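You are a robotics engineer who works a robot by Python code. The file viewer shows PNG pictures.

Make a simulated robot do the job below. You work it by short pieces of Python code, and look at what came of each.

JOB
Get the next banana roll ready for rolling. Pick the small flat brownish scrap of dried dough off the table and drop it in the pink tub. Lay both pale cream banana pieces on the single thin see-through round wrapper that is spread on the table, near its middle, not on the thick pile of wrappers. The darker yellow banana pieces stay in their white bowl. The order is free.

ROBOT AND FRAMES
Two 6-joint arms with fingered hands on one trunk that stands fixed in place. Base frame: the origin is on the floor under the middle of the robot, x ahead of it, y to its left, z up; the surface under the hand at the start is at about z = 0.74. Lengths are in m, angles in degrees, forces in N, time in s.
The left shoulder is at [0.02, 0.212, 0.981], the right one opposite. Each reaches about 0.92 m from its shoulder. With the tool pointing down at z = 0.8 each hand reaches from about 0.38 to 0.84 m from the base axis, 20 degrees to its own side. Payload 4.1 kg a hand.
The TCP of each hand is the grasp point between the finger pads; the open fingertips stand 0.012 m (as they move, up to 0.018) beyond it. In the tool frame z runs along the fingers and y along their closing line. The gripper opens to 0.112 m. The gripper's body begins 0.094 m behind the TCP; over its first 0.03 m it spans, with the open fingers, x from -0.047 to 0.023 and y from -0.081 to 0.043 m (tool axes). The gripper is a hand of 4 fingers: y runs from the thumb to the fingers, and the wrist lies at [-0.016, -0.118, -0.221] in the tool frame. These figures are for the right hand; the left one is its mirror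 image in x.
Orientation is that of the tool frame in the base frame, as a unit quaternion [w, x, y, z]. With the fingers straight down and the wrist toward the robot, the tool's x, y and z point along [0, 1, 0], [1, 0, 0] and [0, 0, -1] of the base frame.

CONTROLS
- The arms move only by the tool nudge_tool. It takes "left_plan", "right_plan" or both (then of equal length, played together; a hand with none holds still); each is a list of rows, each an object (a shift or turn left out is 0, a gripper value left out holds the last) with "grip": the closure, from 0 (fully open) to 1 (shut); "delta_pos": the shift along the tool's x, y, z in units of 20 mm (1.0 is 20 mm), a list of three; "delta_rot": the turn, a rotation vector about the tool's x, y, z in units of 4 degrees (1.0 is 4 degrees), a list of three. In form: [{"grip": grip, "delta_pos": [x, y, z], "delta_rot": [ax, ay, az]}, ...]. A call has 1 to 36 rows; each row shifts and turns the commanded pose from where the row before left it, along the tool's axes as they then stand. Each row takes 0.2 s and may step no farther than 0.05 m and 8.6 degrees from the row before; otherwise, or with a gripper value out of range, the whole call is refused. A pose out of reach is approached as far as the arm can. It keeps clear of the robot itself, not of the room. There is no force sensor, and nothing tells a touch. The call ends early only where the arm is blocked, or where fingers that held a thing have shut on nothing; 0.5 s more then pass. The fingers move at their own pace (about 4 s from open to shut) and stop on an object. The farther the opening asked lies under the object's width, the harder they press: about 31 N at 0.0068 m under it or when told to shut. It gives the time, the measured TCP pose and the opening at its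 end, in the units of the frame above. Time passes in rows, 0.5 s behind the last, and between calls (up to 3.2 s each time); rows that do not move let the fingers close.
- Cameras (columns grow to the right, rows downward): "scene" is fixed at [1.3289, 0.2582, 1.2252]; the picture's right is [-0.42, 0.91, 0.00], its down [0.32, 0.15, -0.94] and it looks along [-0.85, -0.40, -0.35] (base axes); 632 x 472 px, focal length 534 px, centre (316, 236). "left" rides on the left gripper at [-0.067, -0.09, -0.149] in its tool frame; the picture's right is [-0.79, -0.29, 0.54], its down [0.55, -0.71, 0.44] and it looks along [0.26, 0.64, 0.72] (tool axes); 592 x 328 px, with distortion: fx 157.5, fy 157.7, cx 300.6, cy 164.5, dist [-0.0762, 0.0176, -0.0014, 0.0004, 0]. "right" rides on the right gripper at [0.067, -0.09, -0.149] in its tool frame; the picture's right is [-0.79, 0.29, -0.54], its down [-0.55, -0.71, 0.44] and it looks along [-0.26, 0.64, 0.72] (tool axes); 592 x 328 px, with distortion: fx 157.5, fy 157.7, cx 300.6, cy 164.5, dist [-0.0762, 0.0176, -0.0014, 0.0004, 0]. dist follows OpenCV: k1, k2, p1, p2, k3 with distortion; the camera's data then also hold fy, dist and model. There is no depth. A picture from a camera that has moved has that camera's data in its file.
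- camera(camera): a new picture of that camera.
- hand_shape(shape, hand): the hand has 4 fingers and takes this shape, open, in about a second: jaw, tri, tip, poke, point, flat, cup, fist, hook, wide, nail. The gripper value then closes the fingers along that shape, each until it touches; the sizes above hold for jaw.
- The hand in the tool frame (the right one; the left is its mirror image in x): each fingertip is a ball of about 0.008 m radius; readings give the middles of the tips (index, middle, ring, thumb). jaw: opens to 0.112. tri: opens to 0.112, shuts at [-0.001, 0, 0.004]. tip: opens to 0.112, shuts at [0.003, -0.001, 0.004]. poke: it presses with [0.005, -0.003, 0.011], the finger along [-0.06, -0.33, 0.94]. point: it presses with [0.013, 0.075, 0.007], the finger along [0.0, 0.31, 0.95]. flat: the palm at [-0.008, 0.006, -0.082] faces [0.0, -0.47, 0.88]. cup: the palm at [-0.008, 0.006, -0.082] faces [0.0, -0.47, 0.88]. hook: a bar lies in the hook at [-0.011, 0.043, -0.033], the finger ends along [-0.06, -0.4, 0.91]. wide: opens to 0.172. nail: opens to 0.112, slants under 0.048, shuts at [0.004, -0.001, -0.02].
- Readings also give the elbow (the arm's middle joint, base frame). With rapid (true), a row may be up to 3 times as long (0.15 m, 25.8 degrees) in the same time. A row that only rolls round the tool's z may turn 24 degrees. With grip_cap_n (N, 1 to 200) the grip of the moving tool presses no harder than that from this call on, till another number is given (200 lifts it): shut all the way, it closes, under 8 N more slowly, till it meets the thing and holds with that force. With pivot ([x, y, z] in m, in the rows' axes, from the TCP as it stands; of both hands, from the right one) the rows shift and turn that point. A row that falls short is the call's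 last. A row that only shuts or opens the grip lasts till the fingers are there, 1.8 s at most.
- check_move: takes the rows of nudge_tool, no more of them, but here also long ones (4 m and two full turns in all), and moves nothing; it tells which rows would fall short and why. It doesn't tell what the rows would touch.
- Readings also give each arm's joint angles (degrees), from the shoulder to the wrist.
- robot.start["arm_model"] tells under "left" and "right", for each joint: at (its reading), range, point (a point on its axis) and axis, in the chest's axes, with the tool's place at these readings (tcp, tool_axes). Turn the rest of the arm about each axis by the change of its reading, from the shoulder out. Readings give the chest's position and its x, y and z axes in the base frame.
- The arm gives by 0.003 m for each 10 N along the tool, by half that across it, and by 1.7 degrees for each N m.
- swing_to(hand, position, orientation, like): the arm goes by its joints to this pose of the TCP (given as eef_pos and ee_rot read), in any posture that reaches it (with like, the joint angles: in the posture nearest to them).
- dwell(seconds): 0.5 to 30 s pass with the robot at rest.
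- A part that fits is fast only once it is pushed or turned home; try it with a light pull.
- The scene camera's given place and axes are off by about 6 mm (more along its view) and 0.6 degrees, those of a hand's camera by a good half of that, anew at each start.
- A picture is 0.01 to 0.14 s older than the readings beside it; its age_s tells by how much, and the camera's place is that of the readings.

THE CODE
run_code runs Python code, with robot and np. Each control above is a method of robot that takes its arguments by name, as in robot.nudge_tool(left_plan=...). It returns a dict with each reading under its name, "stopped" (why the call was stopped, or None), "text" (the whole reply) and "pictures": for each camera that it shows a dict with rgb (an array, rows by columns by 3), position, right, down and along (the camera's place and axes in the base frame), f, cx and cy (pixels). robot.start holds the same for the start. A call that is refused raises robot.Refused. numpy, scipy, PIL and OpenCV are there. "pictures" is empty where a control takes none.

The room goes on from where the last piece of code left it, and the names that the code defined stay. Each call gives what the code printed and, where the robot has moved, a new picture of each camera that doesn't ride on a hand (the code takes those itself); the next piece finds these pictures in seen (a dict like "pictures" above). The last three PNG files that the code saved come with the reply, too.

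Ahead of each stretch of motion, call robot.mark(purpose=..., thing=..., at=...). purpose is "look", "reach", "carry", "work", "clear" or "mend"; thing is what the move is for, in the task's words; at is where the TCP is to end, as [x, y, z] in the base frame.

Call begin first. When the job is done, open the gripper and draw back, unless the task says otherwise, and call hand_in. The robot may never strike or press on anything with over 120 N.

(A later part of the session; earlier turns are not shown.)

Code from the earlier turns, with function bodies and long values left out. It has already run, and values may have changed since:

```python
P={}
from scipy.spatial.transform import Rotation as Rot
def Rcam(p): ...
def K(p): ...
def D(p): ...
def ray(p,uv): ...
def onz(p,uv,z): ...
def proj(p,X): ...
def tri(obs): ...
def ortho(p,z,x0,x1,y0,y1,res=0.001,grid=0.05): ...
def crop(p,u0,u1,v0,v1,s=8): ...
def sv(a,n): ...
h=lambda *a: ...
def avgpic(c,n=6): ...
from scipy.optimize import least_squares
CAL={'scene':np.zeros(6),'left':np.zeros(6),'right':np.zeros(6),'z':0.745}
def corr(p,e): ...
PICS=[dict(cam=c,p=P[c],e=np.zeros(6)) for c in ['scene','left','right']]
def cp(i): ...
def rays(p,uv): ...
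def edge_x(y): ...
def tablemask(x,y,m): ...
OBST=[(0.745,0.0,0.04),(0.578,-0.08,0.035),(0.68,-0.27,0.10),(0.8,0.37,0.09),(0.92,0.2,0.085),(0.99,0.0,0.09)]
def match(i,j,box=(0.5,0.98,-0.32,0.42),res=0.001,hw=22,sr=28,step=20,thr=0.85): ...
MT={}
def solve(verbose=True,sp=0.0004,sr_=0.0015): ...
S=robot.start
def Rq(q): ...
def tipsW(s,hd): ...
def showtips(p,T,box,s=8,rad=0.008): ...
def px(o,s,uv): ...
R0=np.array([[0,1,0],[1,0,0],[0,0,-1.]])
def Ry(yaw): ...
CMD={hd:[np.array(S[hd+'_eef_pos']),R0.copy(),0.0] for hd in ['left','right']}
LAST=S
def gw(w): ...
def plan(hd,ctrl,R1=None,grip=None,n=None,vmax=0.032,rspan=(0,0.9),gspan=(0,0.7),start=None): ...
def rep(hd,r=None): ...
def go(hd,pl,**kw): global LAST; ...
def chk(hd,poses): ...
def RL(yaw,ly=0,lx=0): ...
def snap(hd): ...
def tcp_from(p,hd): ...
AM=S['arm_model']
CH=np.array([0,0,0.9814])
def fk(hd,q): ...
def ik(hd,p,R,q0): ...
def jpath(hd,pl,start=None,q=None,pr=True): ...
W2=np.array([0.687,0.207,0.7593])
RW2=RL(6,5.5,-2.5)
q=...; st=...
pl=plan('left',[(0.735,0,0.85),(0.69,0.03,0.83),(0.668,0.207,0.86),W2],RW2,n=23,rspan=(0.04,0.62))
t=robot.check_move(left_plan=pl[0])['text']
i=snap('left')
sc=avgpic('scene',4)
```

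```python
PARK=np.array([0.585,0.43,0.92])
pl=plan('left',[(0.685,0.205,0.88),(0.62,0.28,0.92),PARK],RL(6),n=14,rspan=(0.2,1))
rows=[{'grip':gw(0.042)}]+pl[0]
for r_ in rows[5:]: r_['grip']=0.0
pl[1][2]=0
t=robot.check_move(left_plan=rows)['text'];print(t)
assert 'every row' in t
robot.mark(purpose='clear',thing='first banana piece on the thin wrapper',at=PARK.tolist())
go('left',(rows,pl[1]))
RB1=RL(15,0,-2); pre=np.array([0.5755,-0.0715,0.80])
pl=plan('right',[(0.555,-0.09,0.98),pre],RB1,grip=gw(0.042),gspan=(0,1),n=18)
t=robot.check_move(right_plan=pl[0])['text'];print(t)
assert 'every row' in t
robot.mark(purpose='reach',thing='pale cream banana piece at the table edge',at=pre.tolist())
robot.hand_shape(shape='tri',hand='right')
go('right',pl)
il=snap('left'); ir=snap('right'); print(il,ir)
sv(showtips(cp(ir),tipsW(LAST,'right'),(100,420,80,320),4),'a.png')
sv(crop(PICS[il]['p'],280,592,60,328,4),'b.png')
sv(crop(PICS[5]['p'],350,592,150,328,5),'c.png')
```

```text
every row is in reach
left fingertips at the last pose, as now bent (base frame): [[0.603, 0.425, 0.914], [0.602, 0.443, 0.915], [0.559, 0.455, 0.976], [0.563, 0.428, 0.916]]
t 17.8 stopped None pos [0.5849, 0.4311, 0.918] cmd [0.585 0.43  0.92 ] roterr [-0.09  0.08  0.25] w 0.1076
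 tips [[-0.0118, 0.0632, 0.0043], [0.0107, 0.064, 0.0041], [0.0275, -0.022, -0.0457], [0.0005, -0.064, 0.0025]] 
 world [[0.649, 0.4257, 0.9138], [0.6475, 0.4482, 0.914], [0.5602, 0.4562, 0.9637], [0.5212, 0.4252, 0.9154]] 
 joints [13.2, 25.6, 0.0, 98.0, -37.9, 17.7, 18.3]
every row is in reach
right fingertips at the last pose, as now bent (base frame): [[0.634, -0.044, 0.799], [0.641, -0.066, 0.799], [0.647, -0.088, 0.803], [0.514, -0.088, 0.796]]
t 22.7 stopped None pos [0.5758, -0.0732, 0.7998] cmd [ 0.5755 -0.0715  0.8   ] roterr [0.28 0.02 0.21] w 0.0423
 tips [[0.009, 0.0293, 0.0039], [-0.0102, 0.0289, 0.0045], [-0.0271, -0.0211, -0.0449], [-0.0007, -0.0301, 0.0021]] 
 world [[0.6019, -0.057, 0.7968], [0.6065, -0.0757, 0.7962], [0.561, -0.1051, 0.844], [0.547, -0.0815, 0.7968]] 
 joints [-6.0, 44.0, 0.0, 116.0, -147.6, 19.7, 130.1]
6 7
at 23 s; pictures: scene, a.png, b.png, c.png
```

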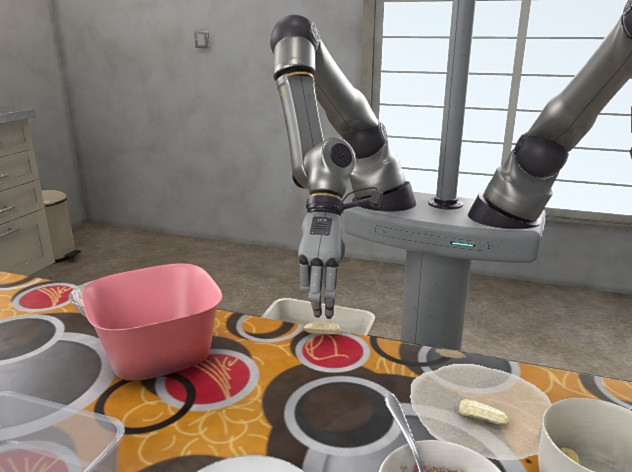

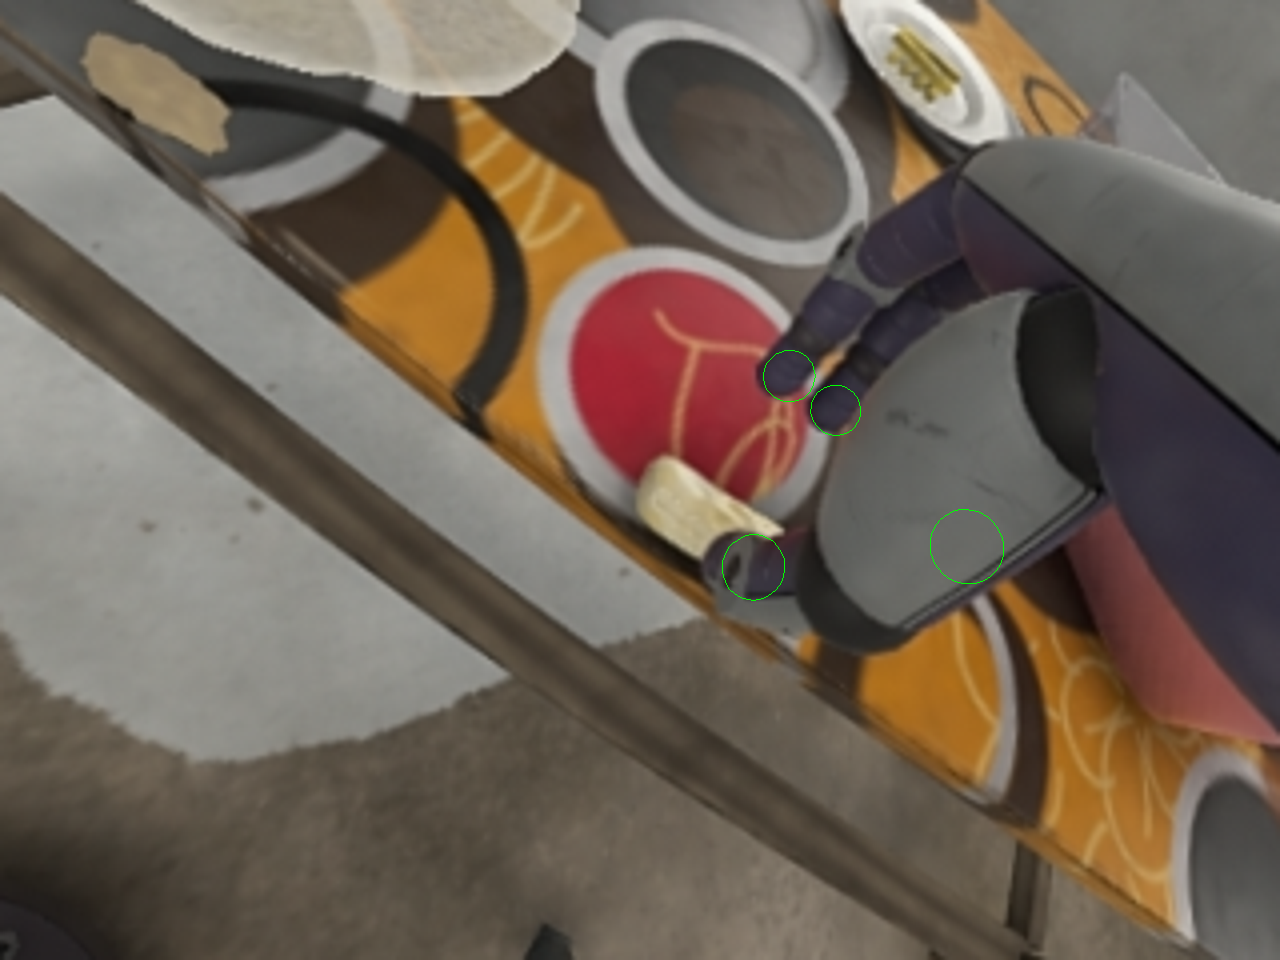

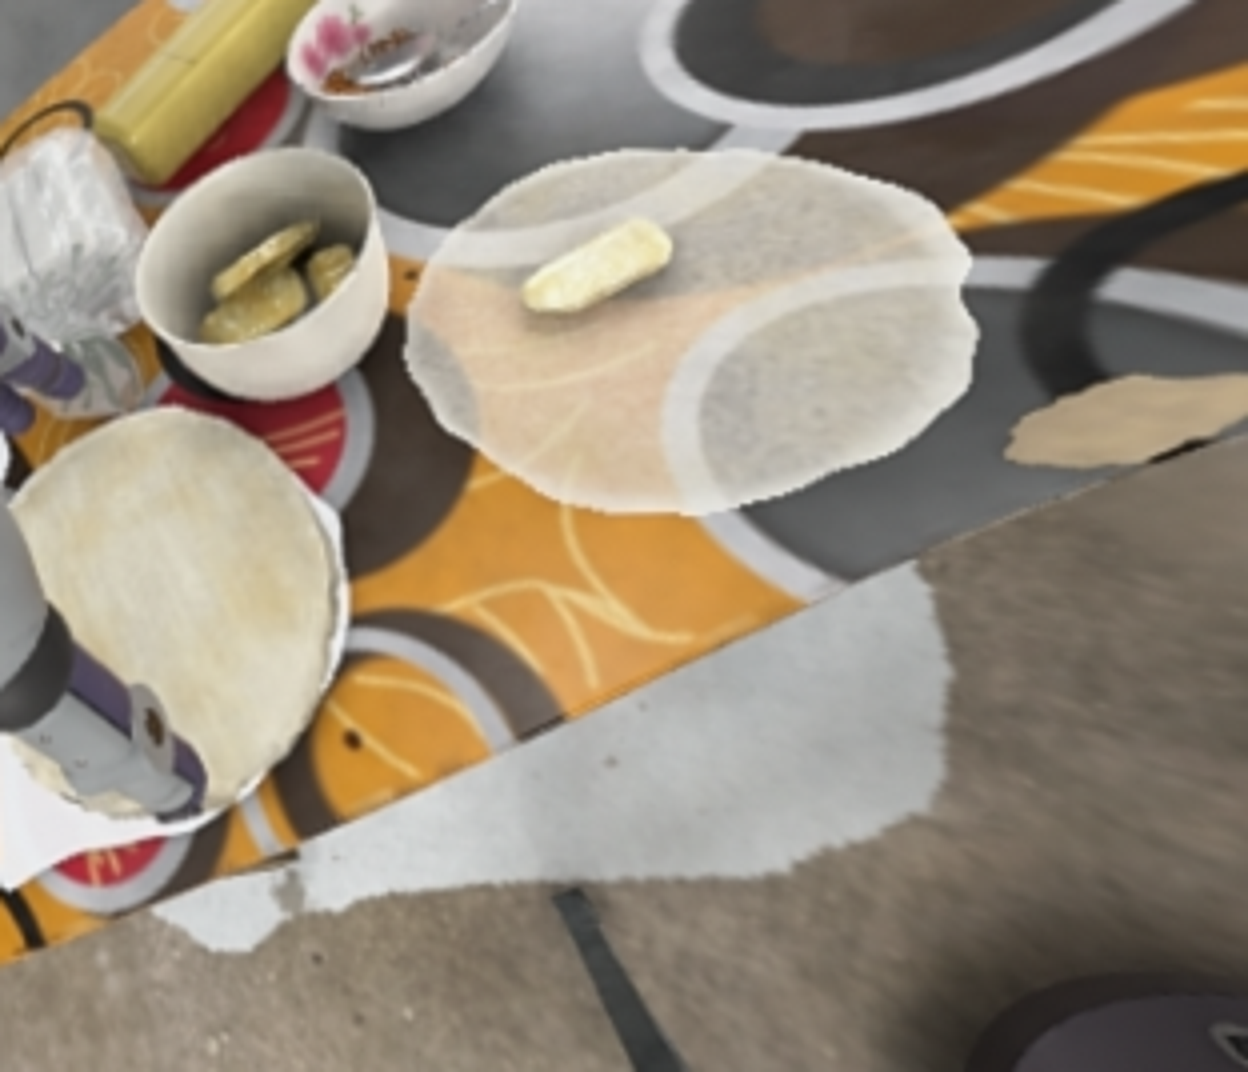

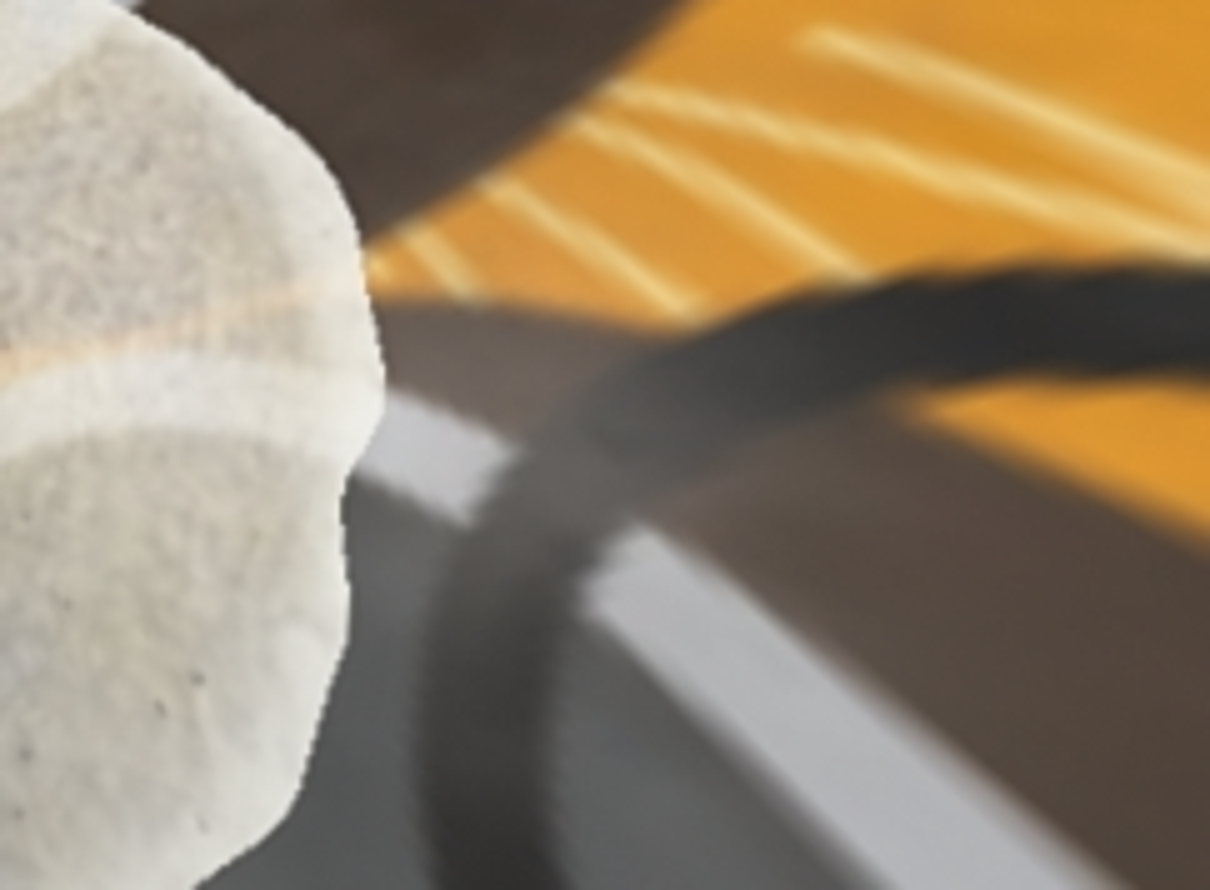

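```python
print(LAST['text'])
sc=avgpic('scene',4); SC2=corr(sc,CAL['scene'])
sv(np.hstack([ortho(p,0.853,0.5,0.95,-0.5,-0.05,res=0.0007,grid=0.05) for p in [cp(0),SC2]]),'a.png')
sv(np.vstack([crop(P['scene'],0,400,230,420,3),crop(sc,0,400,230,420,3)]),'b.png')
sv(crop(PICS[ir]['p'],0,592,0,328,2),'c.png')
st0=[np.array(S['right_eef_pos']),R0,0]
jpath('right',pl,start=st0,q=np.array(S['right_joint angles']));
```

```text
time_s: 22.7
left_eef_pos: [0.5849, 0.4309, 0.918]
left_ee_rot: [-0.001, 0.671, 0.742, 0.001]
left_grip_width: 0.1076
left_shape: tri
left_fingertips: [[-0.0118, 0.0632, 0.0043], [0.0107, 0.064, 0.0041], [0.0275, -0.022, -0.0457], [0.0005, -0.064, 0.0025]]
left_joint angles: [13.1, 25.6, 0.0, 98.1, -38.1, 17.8, 18.6]
left_elbow: [0.2108, 0.3621, 1.2654]
right_eef_pos: [0.5758, -0.0732, 0.7998]
right_ee_rot: [0.009, 0.61, 0.792, 0.012]
right_grip_width: 0.0423
right_shape: tri
right_fingertips: [[0.009, 0.0293, 0.0039], [-0.0102, 0.0289, 0.0045], [-0.0271, -0.0211, -0.0449], [-0.0007, -0.0301, 0.0021]]
right_joint angles: [-6.0, 44.0, 0.0, 116.0, -147.6, 19.7, 130.1]
right_elbow: [0.3036, -0.2674, 1.2175]
right joints allow a turn about the tool's z of: [150.0, -10.0]
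chest position: [-0.0003, 0.0008, 0.9818]
chest axes: [[1.0, 0.0, 0.0], [0.0, 1.0, 0.0], [0.0, 0.0, 1.0]]
[ 0.555 -0.293  1.074] [ -9.  14.   0.  95. -35.  40.  23.] 0.0
[ 0.555 -0.285  1.07 ] [-10.  14.   0.  96. -36.  39.  24.] 0.0
[ 0.555 -0.271  1.063] [-11.  14.   0.  98. -37.  38.  27.] 0.0
[ 0.555 -0.254  1.054] [-12.  15.   0. 101. -40.  36.  30.] 0.0
[ 0.556 -0.234  1.042] [-14.  16.   0. 104. -43.  33.  34.] 0.0
[ 0.556 -0.212  1.028] [-15.  17.   0. 107. -48.  30.  40.] 0.0
[ 0.557 -0.189  1.01 ] [-16.  18.   0. 110. -54.  27.  47.] 0.0
[ 0.558 -0.166  0.99 ] [-16.  20.   0. 114. -62.  24.  55.] 0.0
[ 0.56  -0.145  0.968] [-16.  22.   0. 117. -73.  21.  66.] 0.0
[ 0.561 -0.125  0.944] [-15.  25.   0. 119. -87.  18.  79.] 0.0
[ 0.563 -0.109  0.918] [ -13.   28.    0.  120. -103.   17.   92.] 0.0
[ 0.566 -0.096  0.893] [ -11.   31.    0.  120. -116.   17.  104.] 0.0
[ 0.568 -0.086  0.868] [ -10.   35.    0.  119. -127.   17.  114.] 0.0
[ 0.57  -0.08   0.846] [  -8.   38.    0.  118. -136.   17.  121.] 0.0
[ 0.572 -0.075  0.827] [  -7.   40.    0.  117. -142.   18.  125.] 0.0
[ 0.574 -0.073  0.813] [  -6.   42.    0.  117. -146.   19.  129.] 0.0
[ 0.575 -0.072  0.803] [  -6.   44.    0.  116. -148.   19.  130.] 0.0
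[ 0.576 -0.072  0.8  ] [  -6.   44.    0.  116. -149.   20.  131.] 0.0
at 23 s; pictures: a.png, b.png, c.png
```

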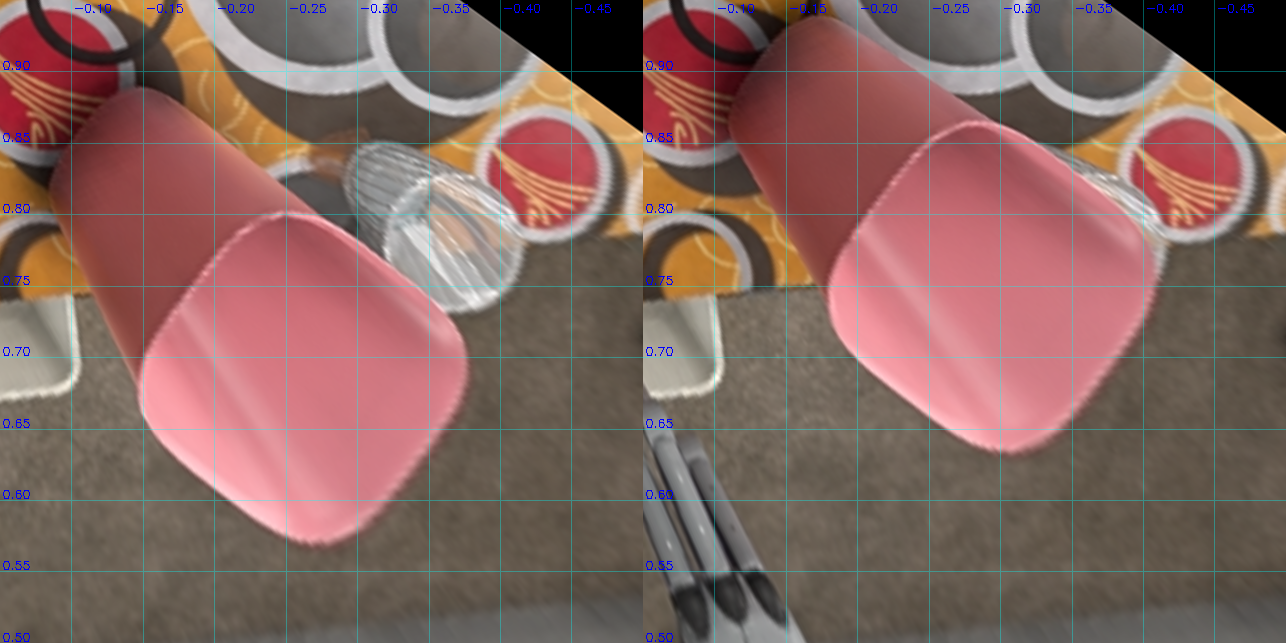

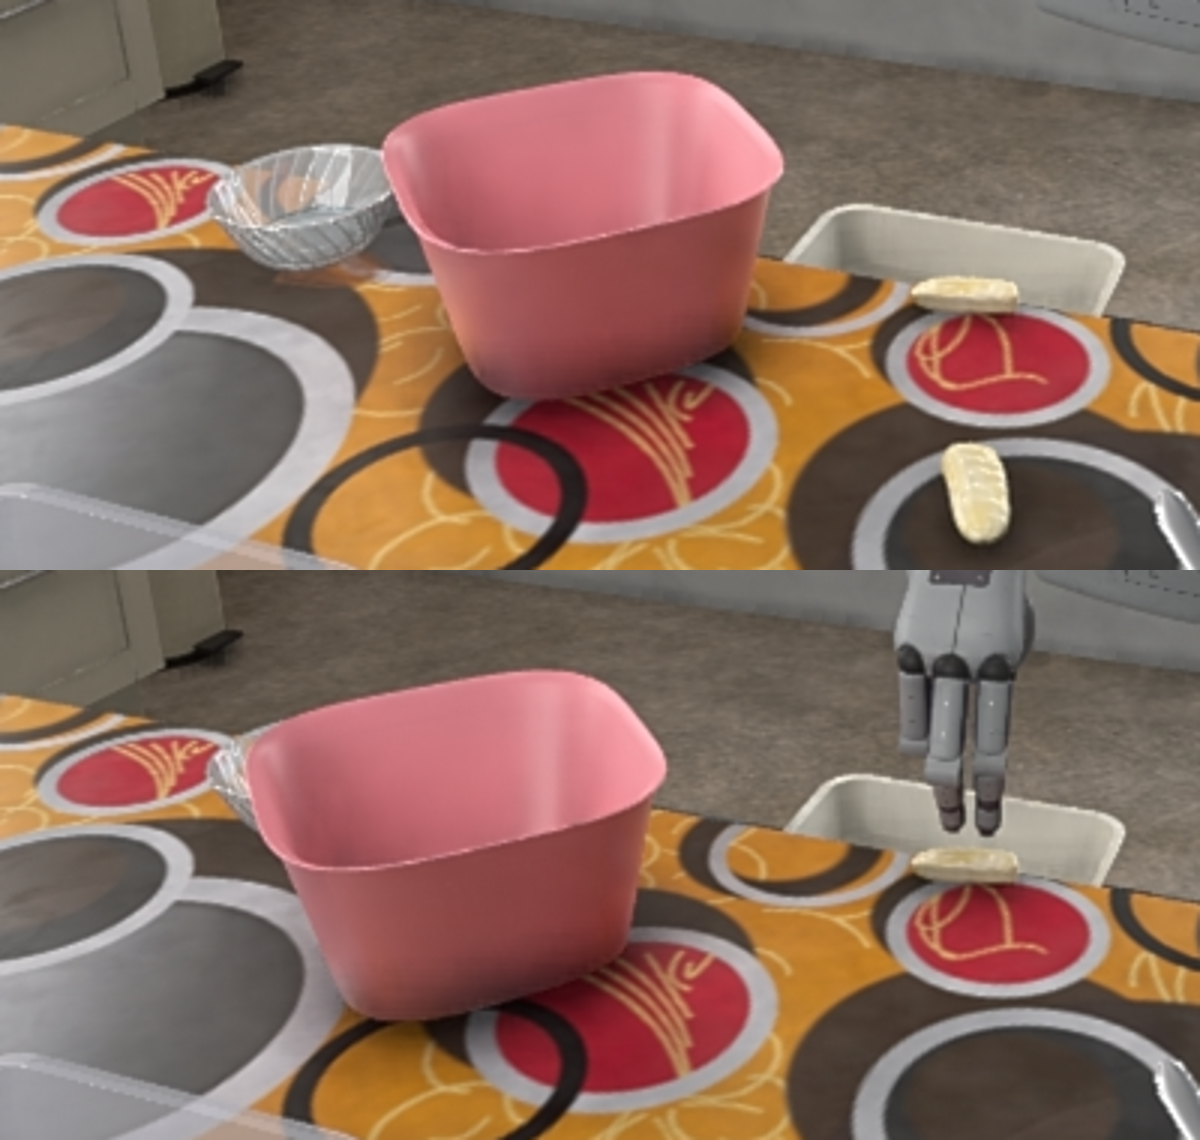

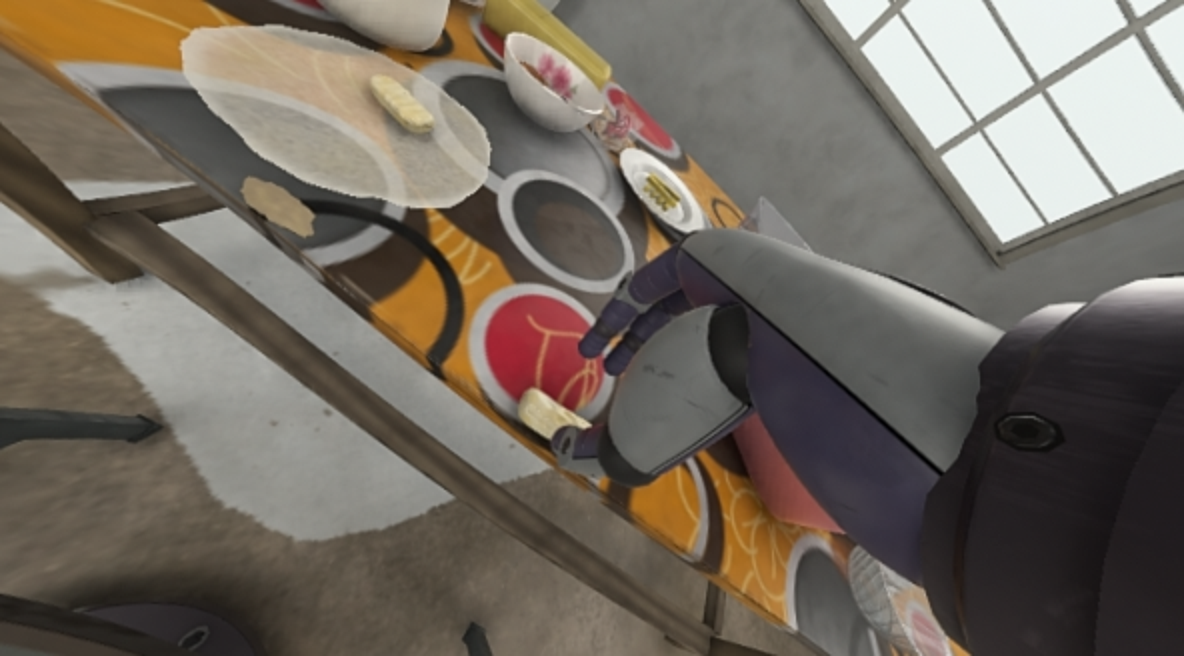

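```python
def edge_x(y): return 0.5495-0.105*y
OBST+= [(0.748,-0.295,0.10),(0.685,0.207,0.035),(0.548,0.14,0.012)]
for j in [0,1,2,3]: MT[j,7]=match(j,7,sr=8,step=15)
for j in [0,1]: MT[j,6]=match(j,6,sr=8,step=15); MT[j,5]=match(j,5,sr=8,step=15); MT[j,4]=match(j,4,sr=8,step=15)
for k in list(MT):
    m=MT[k]
    if len(m): MT[k]=m[abs(np.hypot(m[:,4]-0.662,m[:,5]-0.205)-0.10)>0.022]
solve(sp=0.0006,sr_=0.002)
for k,d in enumerate(PICS): print(k,(Rcam(d['p'])@d['e'][:3]*1000).round(2),np.degrees(d['e'][3:]).round(2))
sv(np.hstack([ortho(cp(k),CAL['z']+0.011,0.53,0.63,-0.13,-0.03,res=0.00025,grid=0.02)[:400,:400] for k in [1,3,7]]),'a.png')
sv(np.hstack([ortho(p,CAL['z']+0.010,0.62,0.74,0.15,0.27,res=0.0003,grid=0.02)[:400,:400] for p in [corr(sc,CAL['scene']),cp(6),cp(7)]]),'b.png')
sv(np.vstack([np.hstack([ortho(cp(k),CAL['z'],0.51,0.59,0.09,0.19,res=0.00018,grid=0.01)[:440,:550] for k in ks]) for ks in [(0,1),(6,7)]]),'c.png')
```

```text
(0, 1) 123 med err mm 0.28
(0, 2) 93 med err mm 0.22
(1, 2) 79 med err mm 0.24
(0, 3) 126 med err mm 0.31
(1, 3) 120 med err mm 0.3
(2, 3) 70 med err mm 0.29
(0, 7) 67 med err mm 0.26
(1, 7) 67 med err mm 0.23
(2, 7) 66 med err mm 0.18
(3, 7) 29 med err mm 0.27
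(0, 6) 38 med err mm 0.43
(0, 5) 31 med err mm 0.44
(0, 4) 106 med err mm 0.31
(1, 6) 68 med err mm 0.34
(1, 5) 41 med err mm 0.45
(1, 4) 99 med err mm 0.34
extra 0 [0.6 0.1]
extra 0 [ 0.6 -0.2]
extra 0 [ 0.3 -0. ]
extra 0 [-0.  -0.2]
extra 0 [-1.1  0.4]
extra 0 [ 0.1 -0.4]
extra 0 [ 0.3 -1.1]
extra 1 [0.6 0.2]
extra 1 [-0.4  0. ]
extra 1 [-1.2 -0.8]
extra 2 [-0.9  0.2]
extra 2 [-0.6  0.3]
extra 2 [ 1.1 -1.4]
scene [ -1.1 -10.5   4.1] [-0.53  0.15 -0.11]
left [1.1 1.9 0.3] [-0.35  0.17  0.14]
right [4.2 1.8 5.7] [-0.02  0.2  -0.16]
z 0.7411187583665311 +- 0.0004982304628532733
0 [-0. -0.  0.] [-0.  0. -0.]
1 [ 0.3   0.14 -0.63] [-0.02 -0.02  0.03]
2 [-0.21  0.06 -0.34] [ 0.02 -0.04 -0.02]
3 [-1.03 -0.07  0.71] [-0.06  0.04  0.03]
4 [-0.07 -0.03 -0.06] [-0.03  0.03 -0.02]
5 [-0.37  1.36  0.19] [ 0.   -0.09 -0.04]
6 [ 0.48 -0.63 -0.3 ] [0.05 0.07 0.04]
7 [ 0.35 -0.26  0.35] [-0.02  0.08 -0.01]
at 23 s; pictures: a.png, b.png, c.png
```

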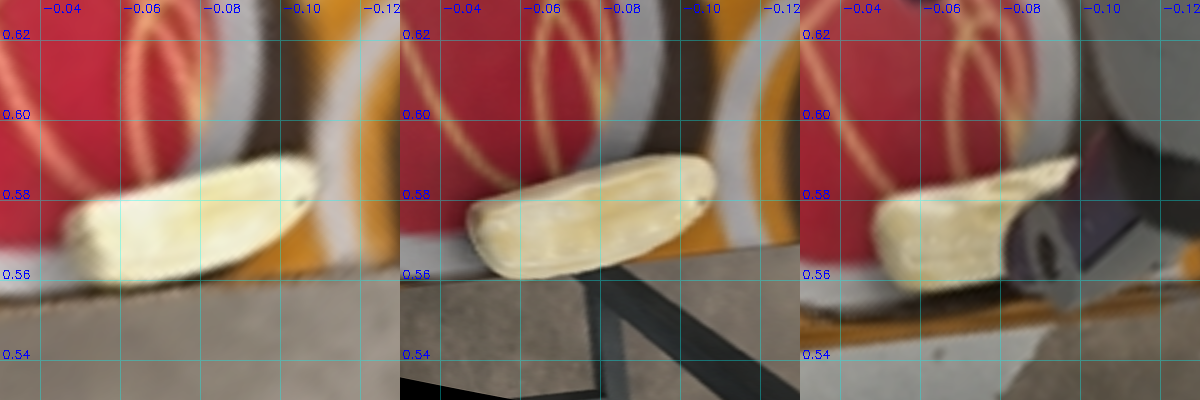

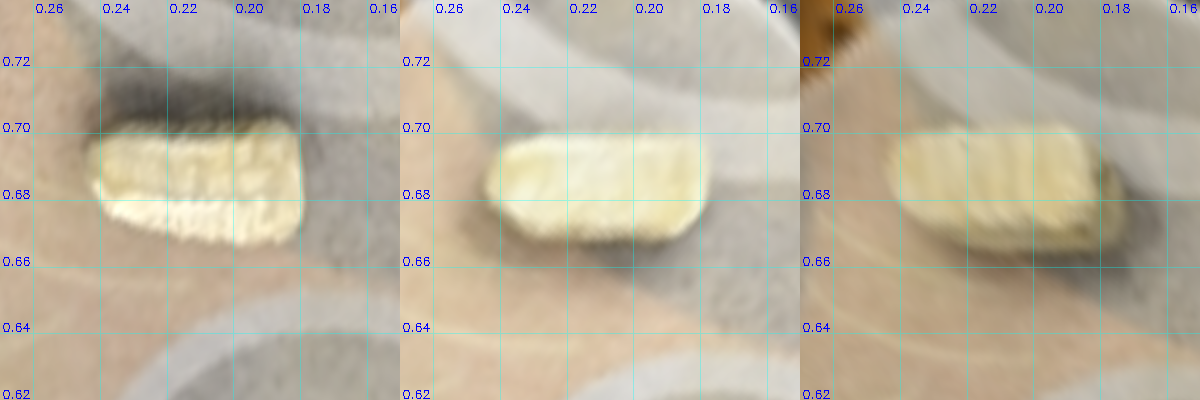

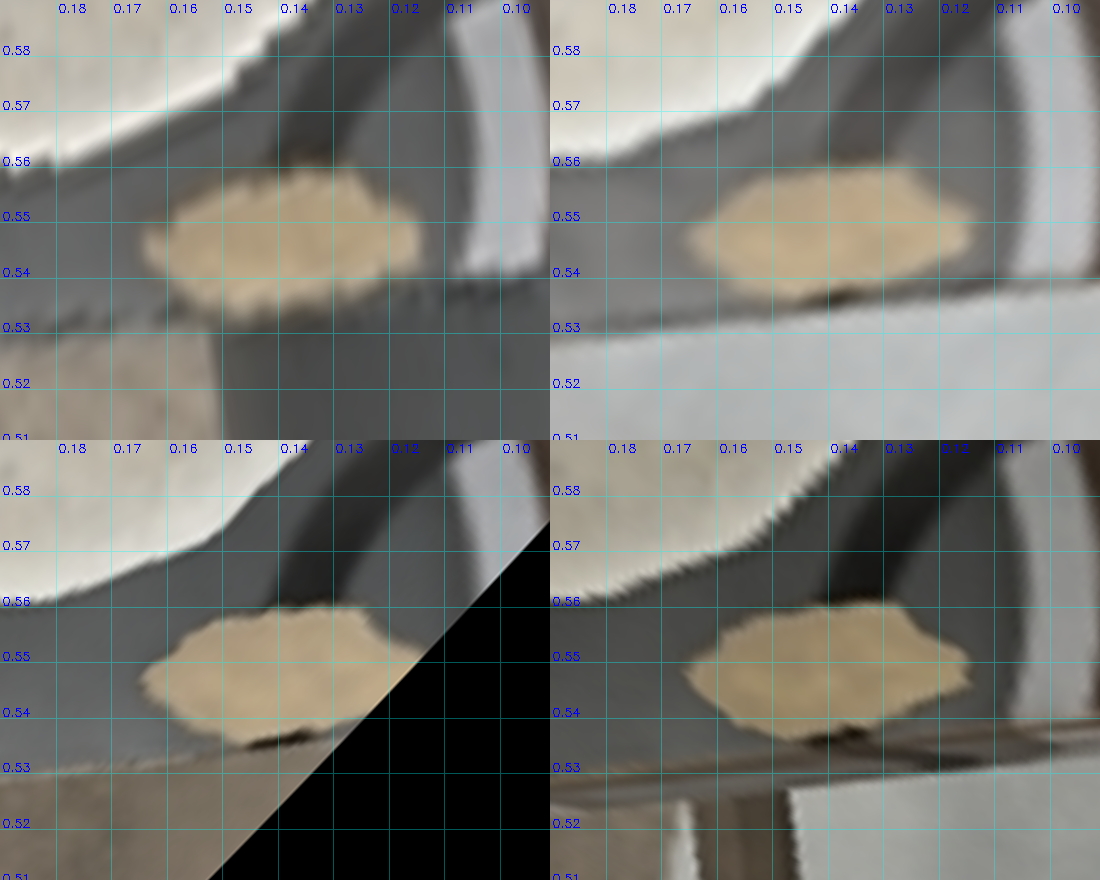

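```python
B1=np.array([0.5765,-0.0752,0.7546])
pl=plan('right',[(0.5762,-0.075,0.78),B1],RB1,n=6)
robot.mark(purpose='reach',thing='pale cream banana piece at the table edge',at=B1.tolist())
rows=pl[0]+[{'grip':1.0}]; pl[1][2]=1.0
go('right',(rows,pl[1]),grip_cap_n=4)
i=snap('right');print(i)
sv(showtips(cp(i),tipsW(LAST,'right'),(200,360,130,260),7),'a.png')
sc=avgpic('scene',4)
sv(showtips(corr(sc,CAL['scene']),tipsW(LAST,'right'),(270,380,280,360),9),'b.png')
```

```text
t 26.0 stopped None pos [0.5783, -0.0766, 0.7549] cmd [ 0.5765 -0.0752  0.7546] roterr [0.28 0.01 0.37] w 0.0167
 tips [[0.0068, 0.0156, 0.004], [-0.0112, 0.0147, 0.0045], [-0.0273, -0.0235, -0.0531], [-0.0001, -0.0188, 0.0035]] 
 world [[0.5918, -0.066, 0.7514], [0.5955, -0.0837, 0.7508], [0.5609, -0.1094, 0.8073], [0.5602, -0.0814, 0.7508]] 
 joints [-2.9, 49.5, 0.0, 114.1, -157.1, 22.5, 137.2]
8
at 26 s; pictures: scene, a.png, b.png
```

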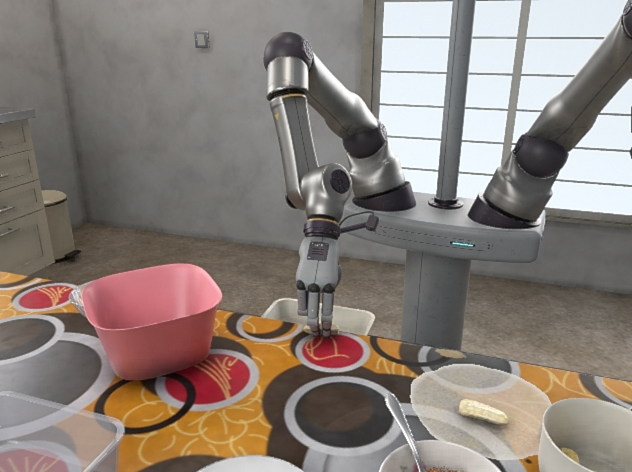

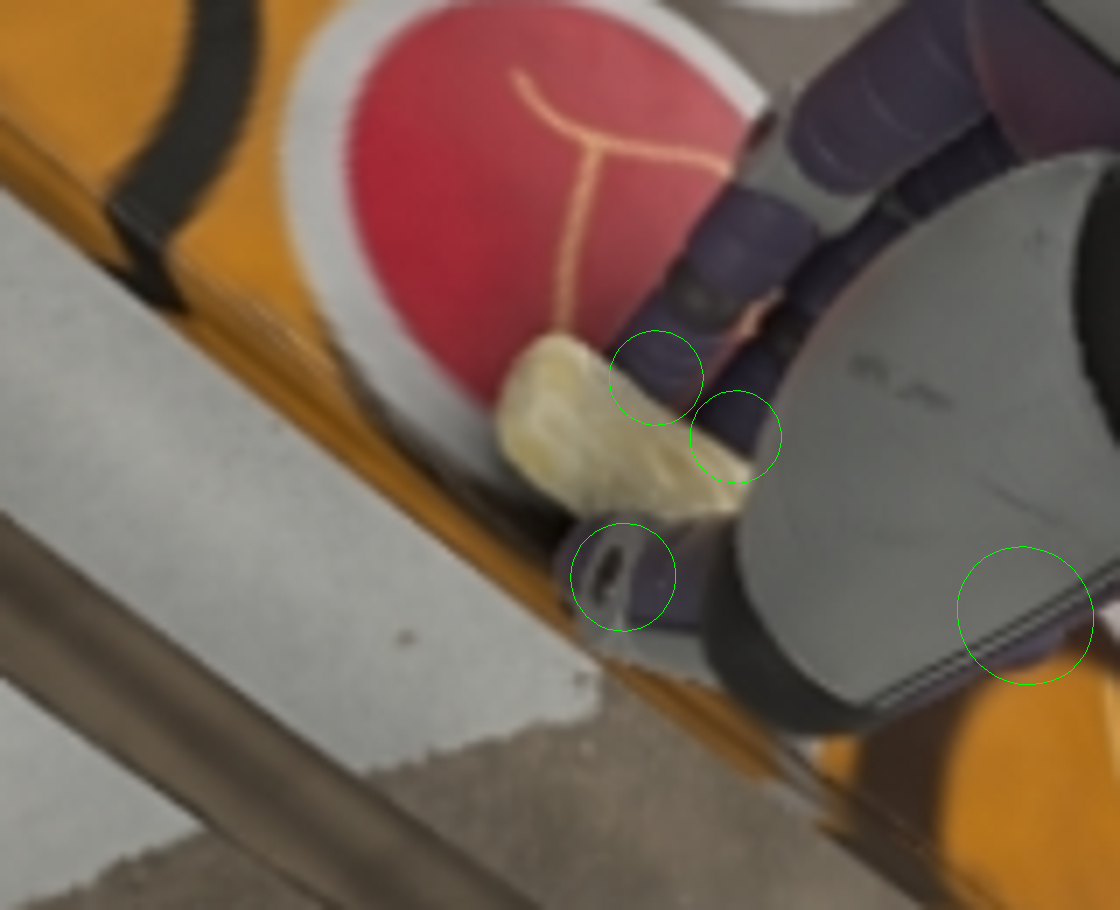

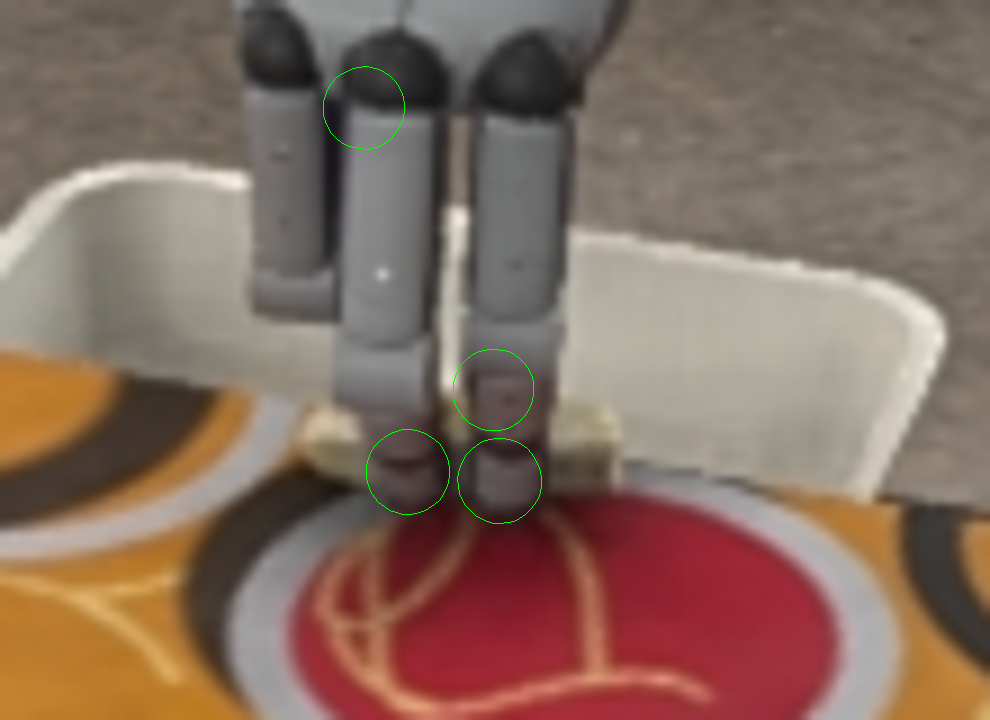

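```python
W1=np.array([0.635,0.204,0.7572]); RW1=RL(4,0,-2)
pl=plan('right',[(0.58,-0.075,0.83),(0.63,0.0,0.80),(0.633,0.204,0.84),W1],RW1,n=19,rspan=(0.1,0.85))
t=robot.check_move(right_plan=pl[0])['text'];print(t)
assert 'every row' in t
robot.mark(purpose='carry',thing='second pale cream banana piece onto the thin wrapper',at=W1.tolist())
go('right',pl)
i=snap('right');print(i)
sv(showtips(cp(i),tipsW(LAST,'right'),(160,400,110,328),5),'a.png')
sc=avgpic('scene',4)
sv(showtips(corr(sc,CAL['scene']),tipsW(LAST,'right'),(410,560,330,450),7),'b.png')
lp=avgpic('left',4)
sv(showtips(corr(lp,CAL['left']+PICS[6]['e']),tipsW(LAST,'right'),(380,560,70,200),6),'c.png')
```

```text
every row is in reach
right fingertips at the last pose, as now bent (base frame): [[0.651, 0.212, 0.754], [0.652, 0.194, 0.753], [0.613, 0.175, 0.81], [0.617, 0.202, 0.754]]
t 30.1 stopped None pos [0.6352, 0.2029, 0.7572] cmd [0.635  0.204  0.7572] roterr [-0.27 -0.08 -0.14] w 0.0173
 tips [[0.0068, 0.0156, 0.004], [-0.0112, 0.0147, 0.0045], [-0.0266, -0.0241, -0.0585], [0.001, -0.0186, 0.003]] 
 world [[0.6504, 0.2108, 0.7538], [0.6508, 0.1928, 0.7533], [0.6108, 0.1745, 0.8147], [0.6167, 0.2026, 0.7535]] 
 joints [-37.8, 78.6, 0.0, 67.3, -78.1, 35.1, 93.9]
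9
at 30 s; pictures: scene, a.png, b.png, c.png
```

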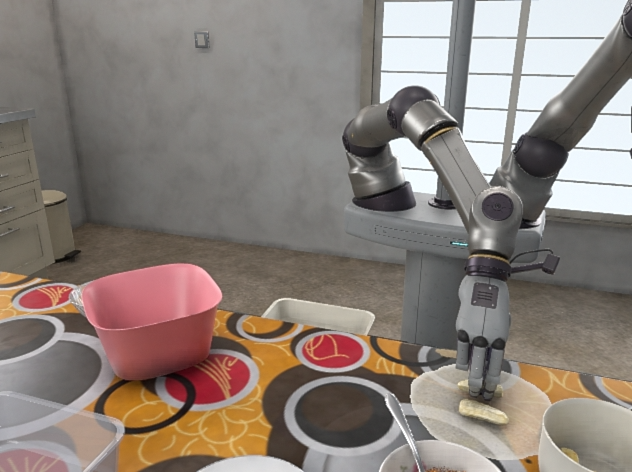

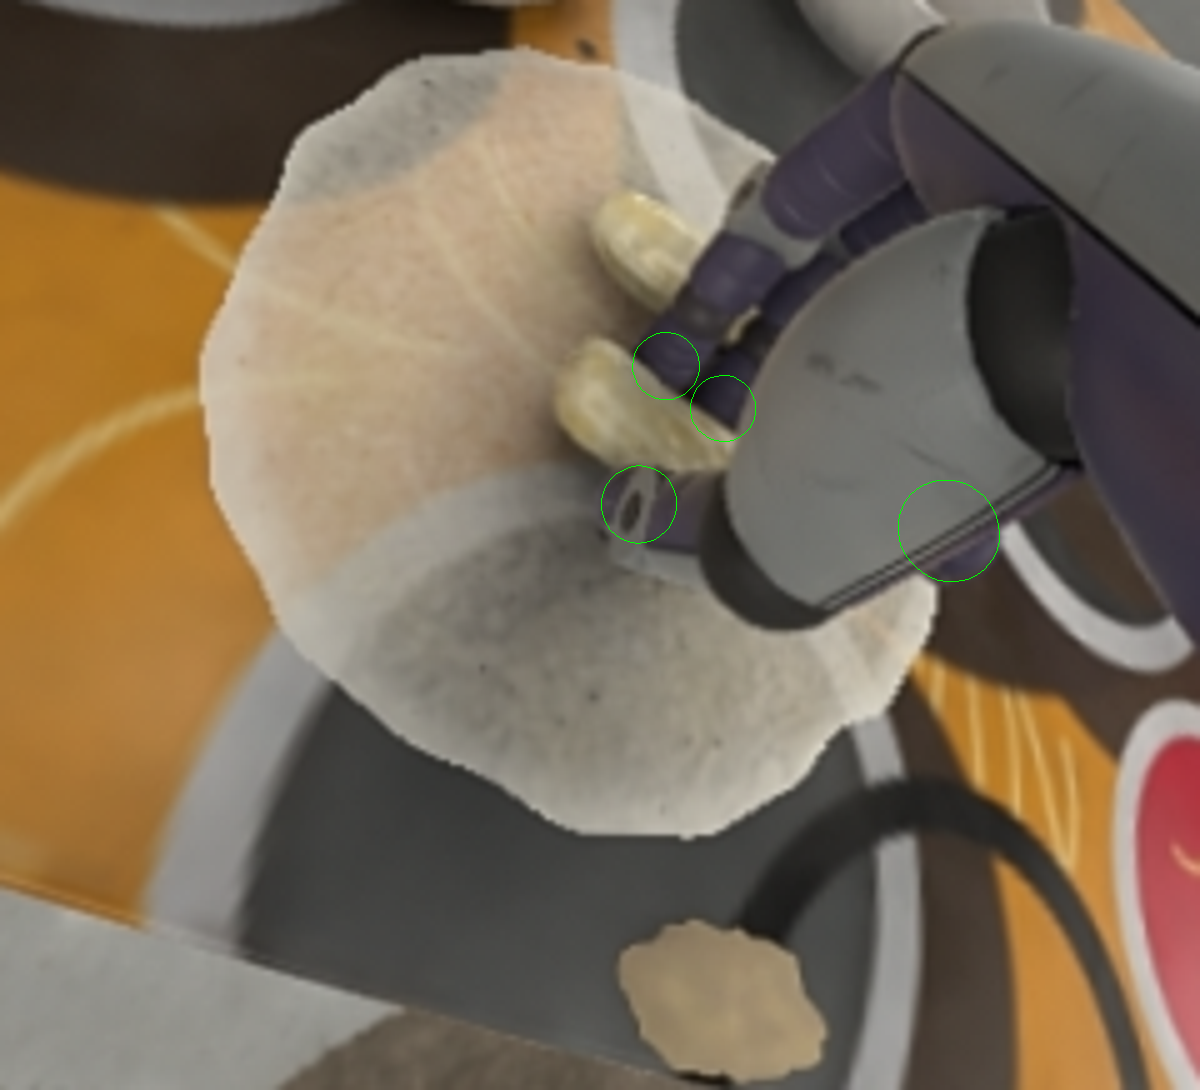

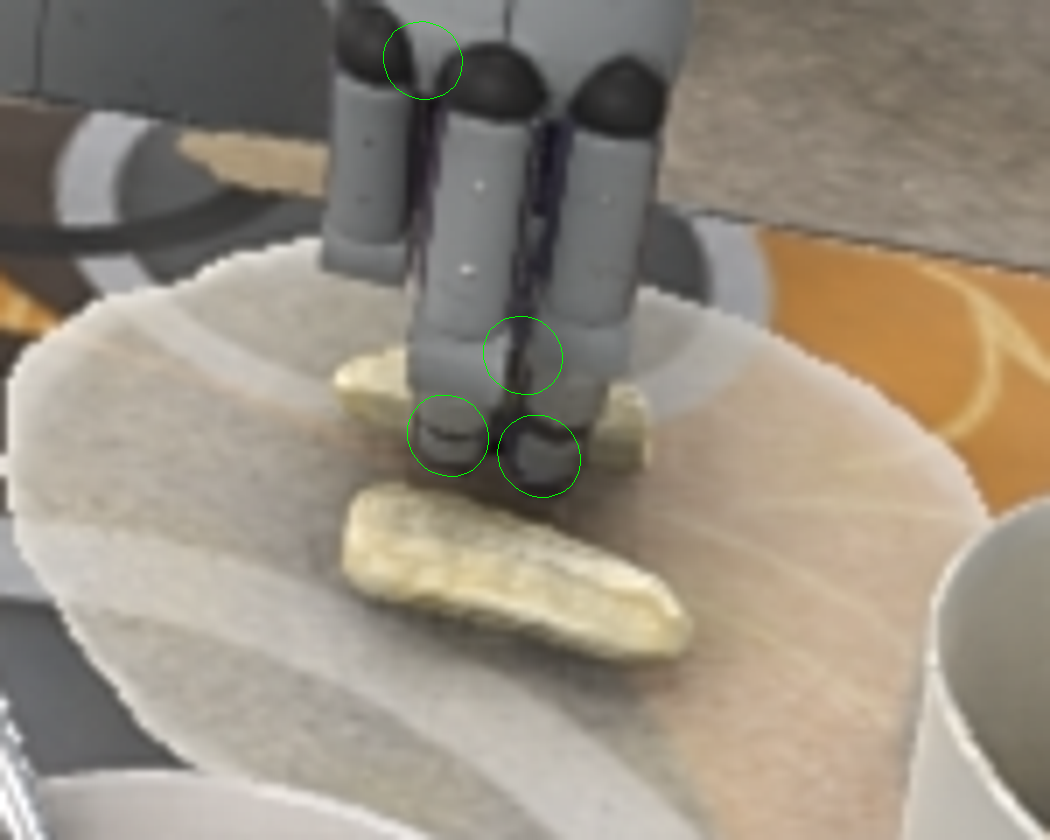

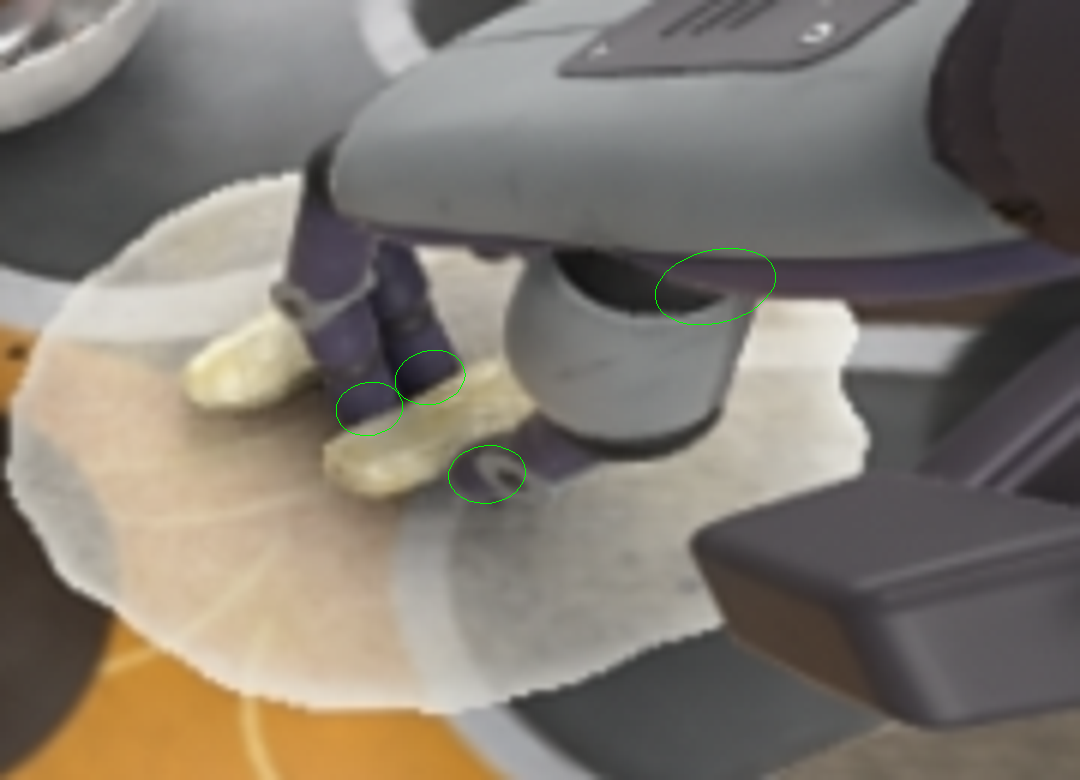

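```python
RS=RL(8)
hov=np.array([0.548,0.137,0.80])
pl=plan('right',[(0.633,0.204,0.82),(0.59,0.17,0.825),hov],RS,n=11,rspan=(0.3,1))
rows=[{'grip':gw(0.030)}]+pl[0]
for r_ in rows[5:]: r_['grip']=0.0
pl[1][2]=0
robot.mark(purpose='clear',thing='second banana piece on the thin wrapper',at=hov.tolist())
go('right',(rows,pl[1]))
i=snap('right');print(i)
pre=np.array([0.548,0.137,0.765])
robot.mark(purpose='reach',thing='scrap of dried dough',at=pre.tolist())
r=robot.hand_shape(shape='nail',hand='right'); rep('right',r)
pl=plan('right',[pre],RS,n=12,grip=gw(0.036),gspan=(0,1))
go('right',pl,grip_cap_n=20)
i=snap('right');print(i)
sv(showtips(cp(i),tipsW(LAST,'right'),(200,370,130,270),7),'a.png')
sc=avgpic('scene',4)
sv(showtips(corr(sc,CAL['scene']),tipsW(LAST,'right'),(400,540,290,440),7),'b.png')
lp=avgpic('left',4)
sv(showtips(corr(lp,CAL['left']+PICS[6]['e']),tipsW(LAST,'right'),(392,592,90,220),6),'c.png')
```

```text
t 33.8 stopped None pos [0.5495, 0.1365, 0.8004] cmd [0.548 0.137 0.8  ] roterr [-0.4  -0.11  0.13] w 0.1086
 tips [[0.0123, 0.0629, 0.0041], [-0.0112, 0.0629, 0.0034], [-0.0272, -0.022, -0.0463], [0.0003, -0.0652, 0.0026]] 
 world [[0.6102, 0.1573, 0.7967], [0.6134, 0.134, 0.7975], [0.5311, 0.1066, 0.8466], [0.4849, 0.1279, 0.7973]] 
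 joints [-35.6, 58.2, 0.0, 103.4, -101.9, 31.4, 117.7]
10
t 34.7 stopped None pos [0.5498, 0.1364, 0.8001] cmd [0.548 0.137 0.8  ] roterr [-0.4  -0.11  0.13] w 0.1033
 tips [[0.0113, 0.0622, 0.0036], [-0.011, -0.0114, -0.0295], [-0.0272, -0.022, -0.0463], [-0.0001, -0.0637, 0.0018]] 
 world [[0.6099, 0.1561, 0.7969], [0.5398, 0.124, 0.8295], [0.5314, 0.1065, 0.8463], [0.4867, 0.1276, 0.7979]] 
 joints [-35.6, 58.2, 0.0, 103.3, -101.8, 31.3, 117.6]
t 38.6 stopped None pos [0.5488, 0.1371, 0.7663] cmd [0.548 0.137 0.765] roterr [-0.4  -0.11  0.13] w 0.0367
 tips [[0.0087, 0.0261, -0.0196], [-0.0109, -0.0162, -0.0348], [-0.0275, -0.0227, -0.0446], [0.0015, -0.0263, -0.0197]] 
 world [[0.5733, 0.1493, 0.7861], [0.534, 0.1241, 0.801], [0.5298, 0.1068, 0.8108], [0.5224, 0.135, 0.7858]] 
 joints [-33.6, 61.8, 0.0, 103.3, -109.5, 31.8, 124.5]
11
at 39 s; pictures: scene, a.png, b.png, c.png
```

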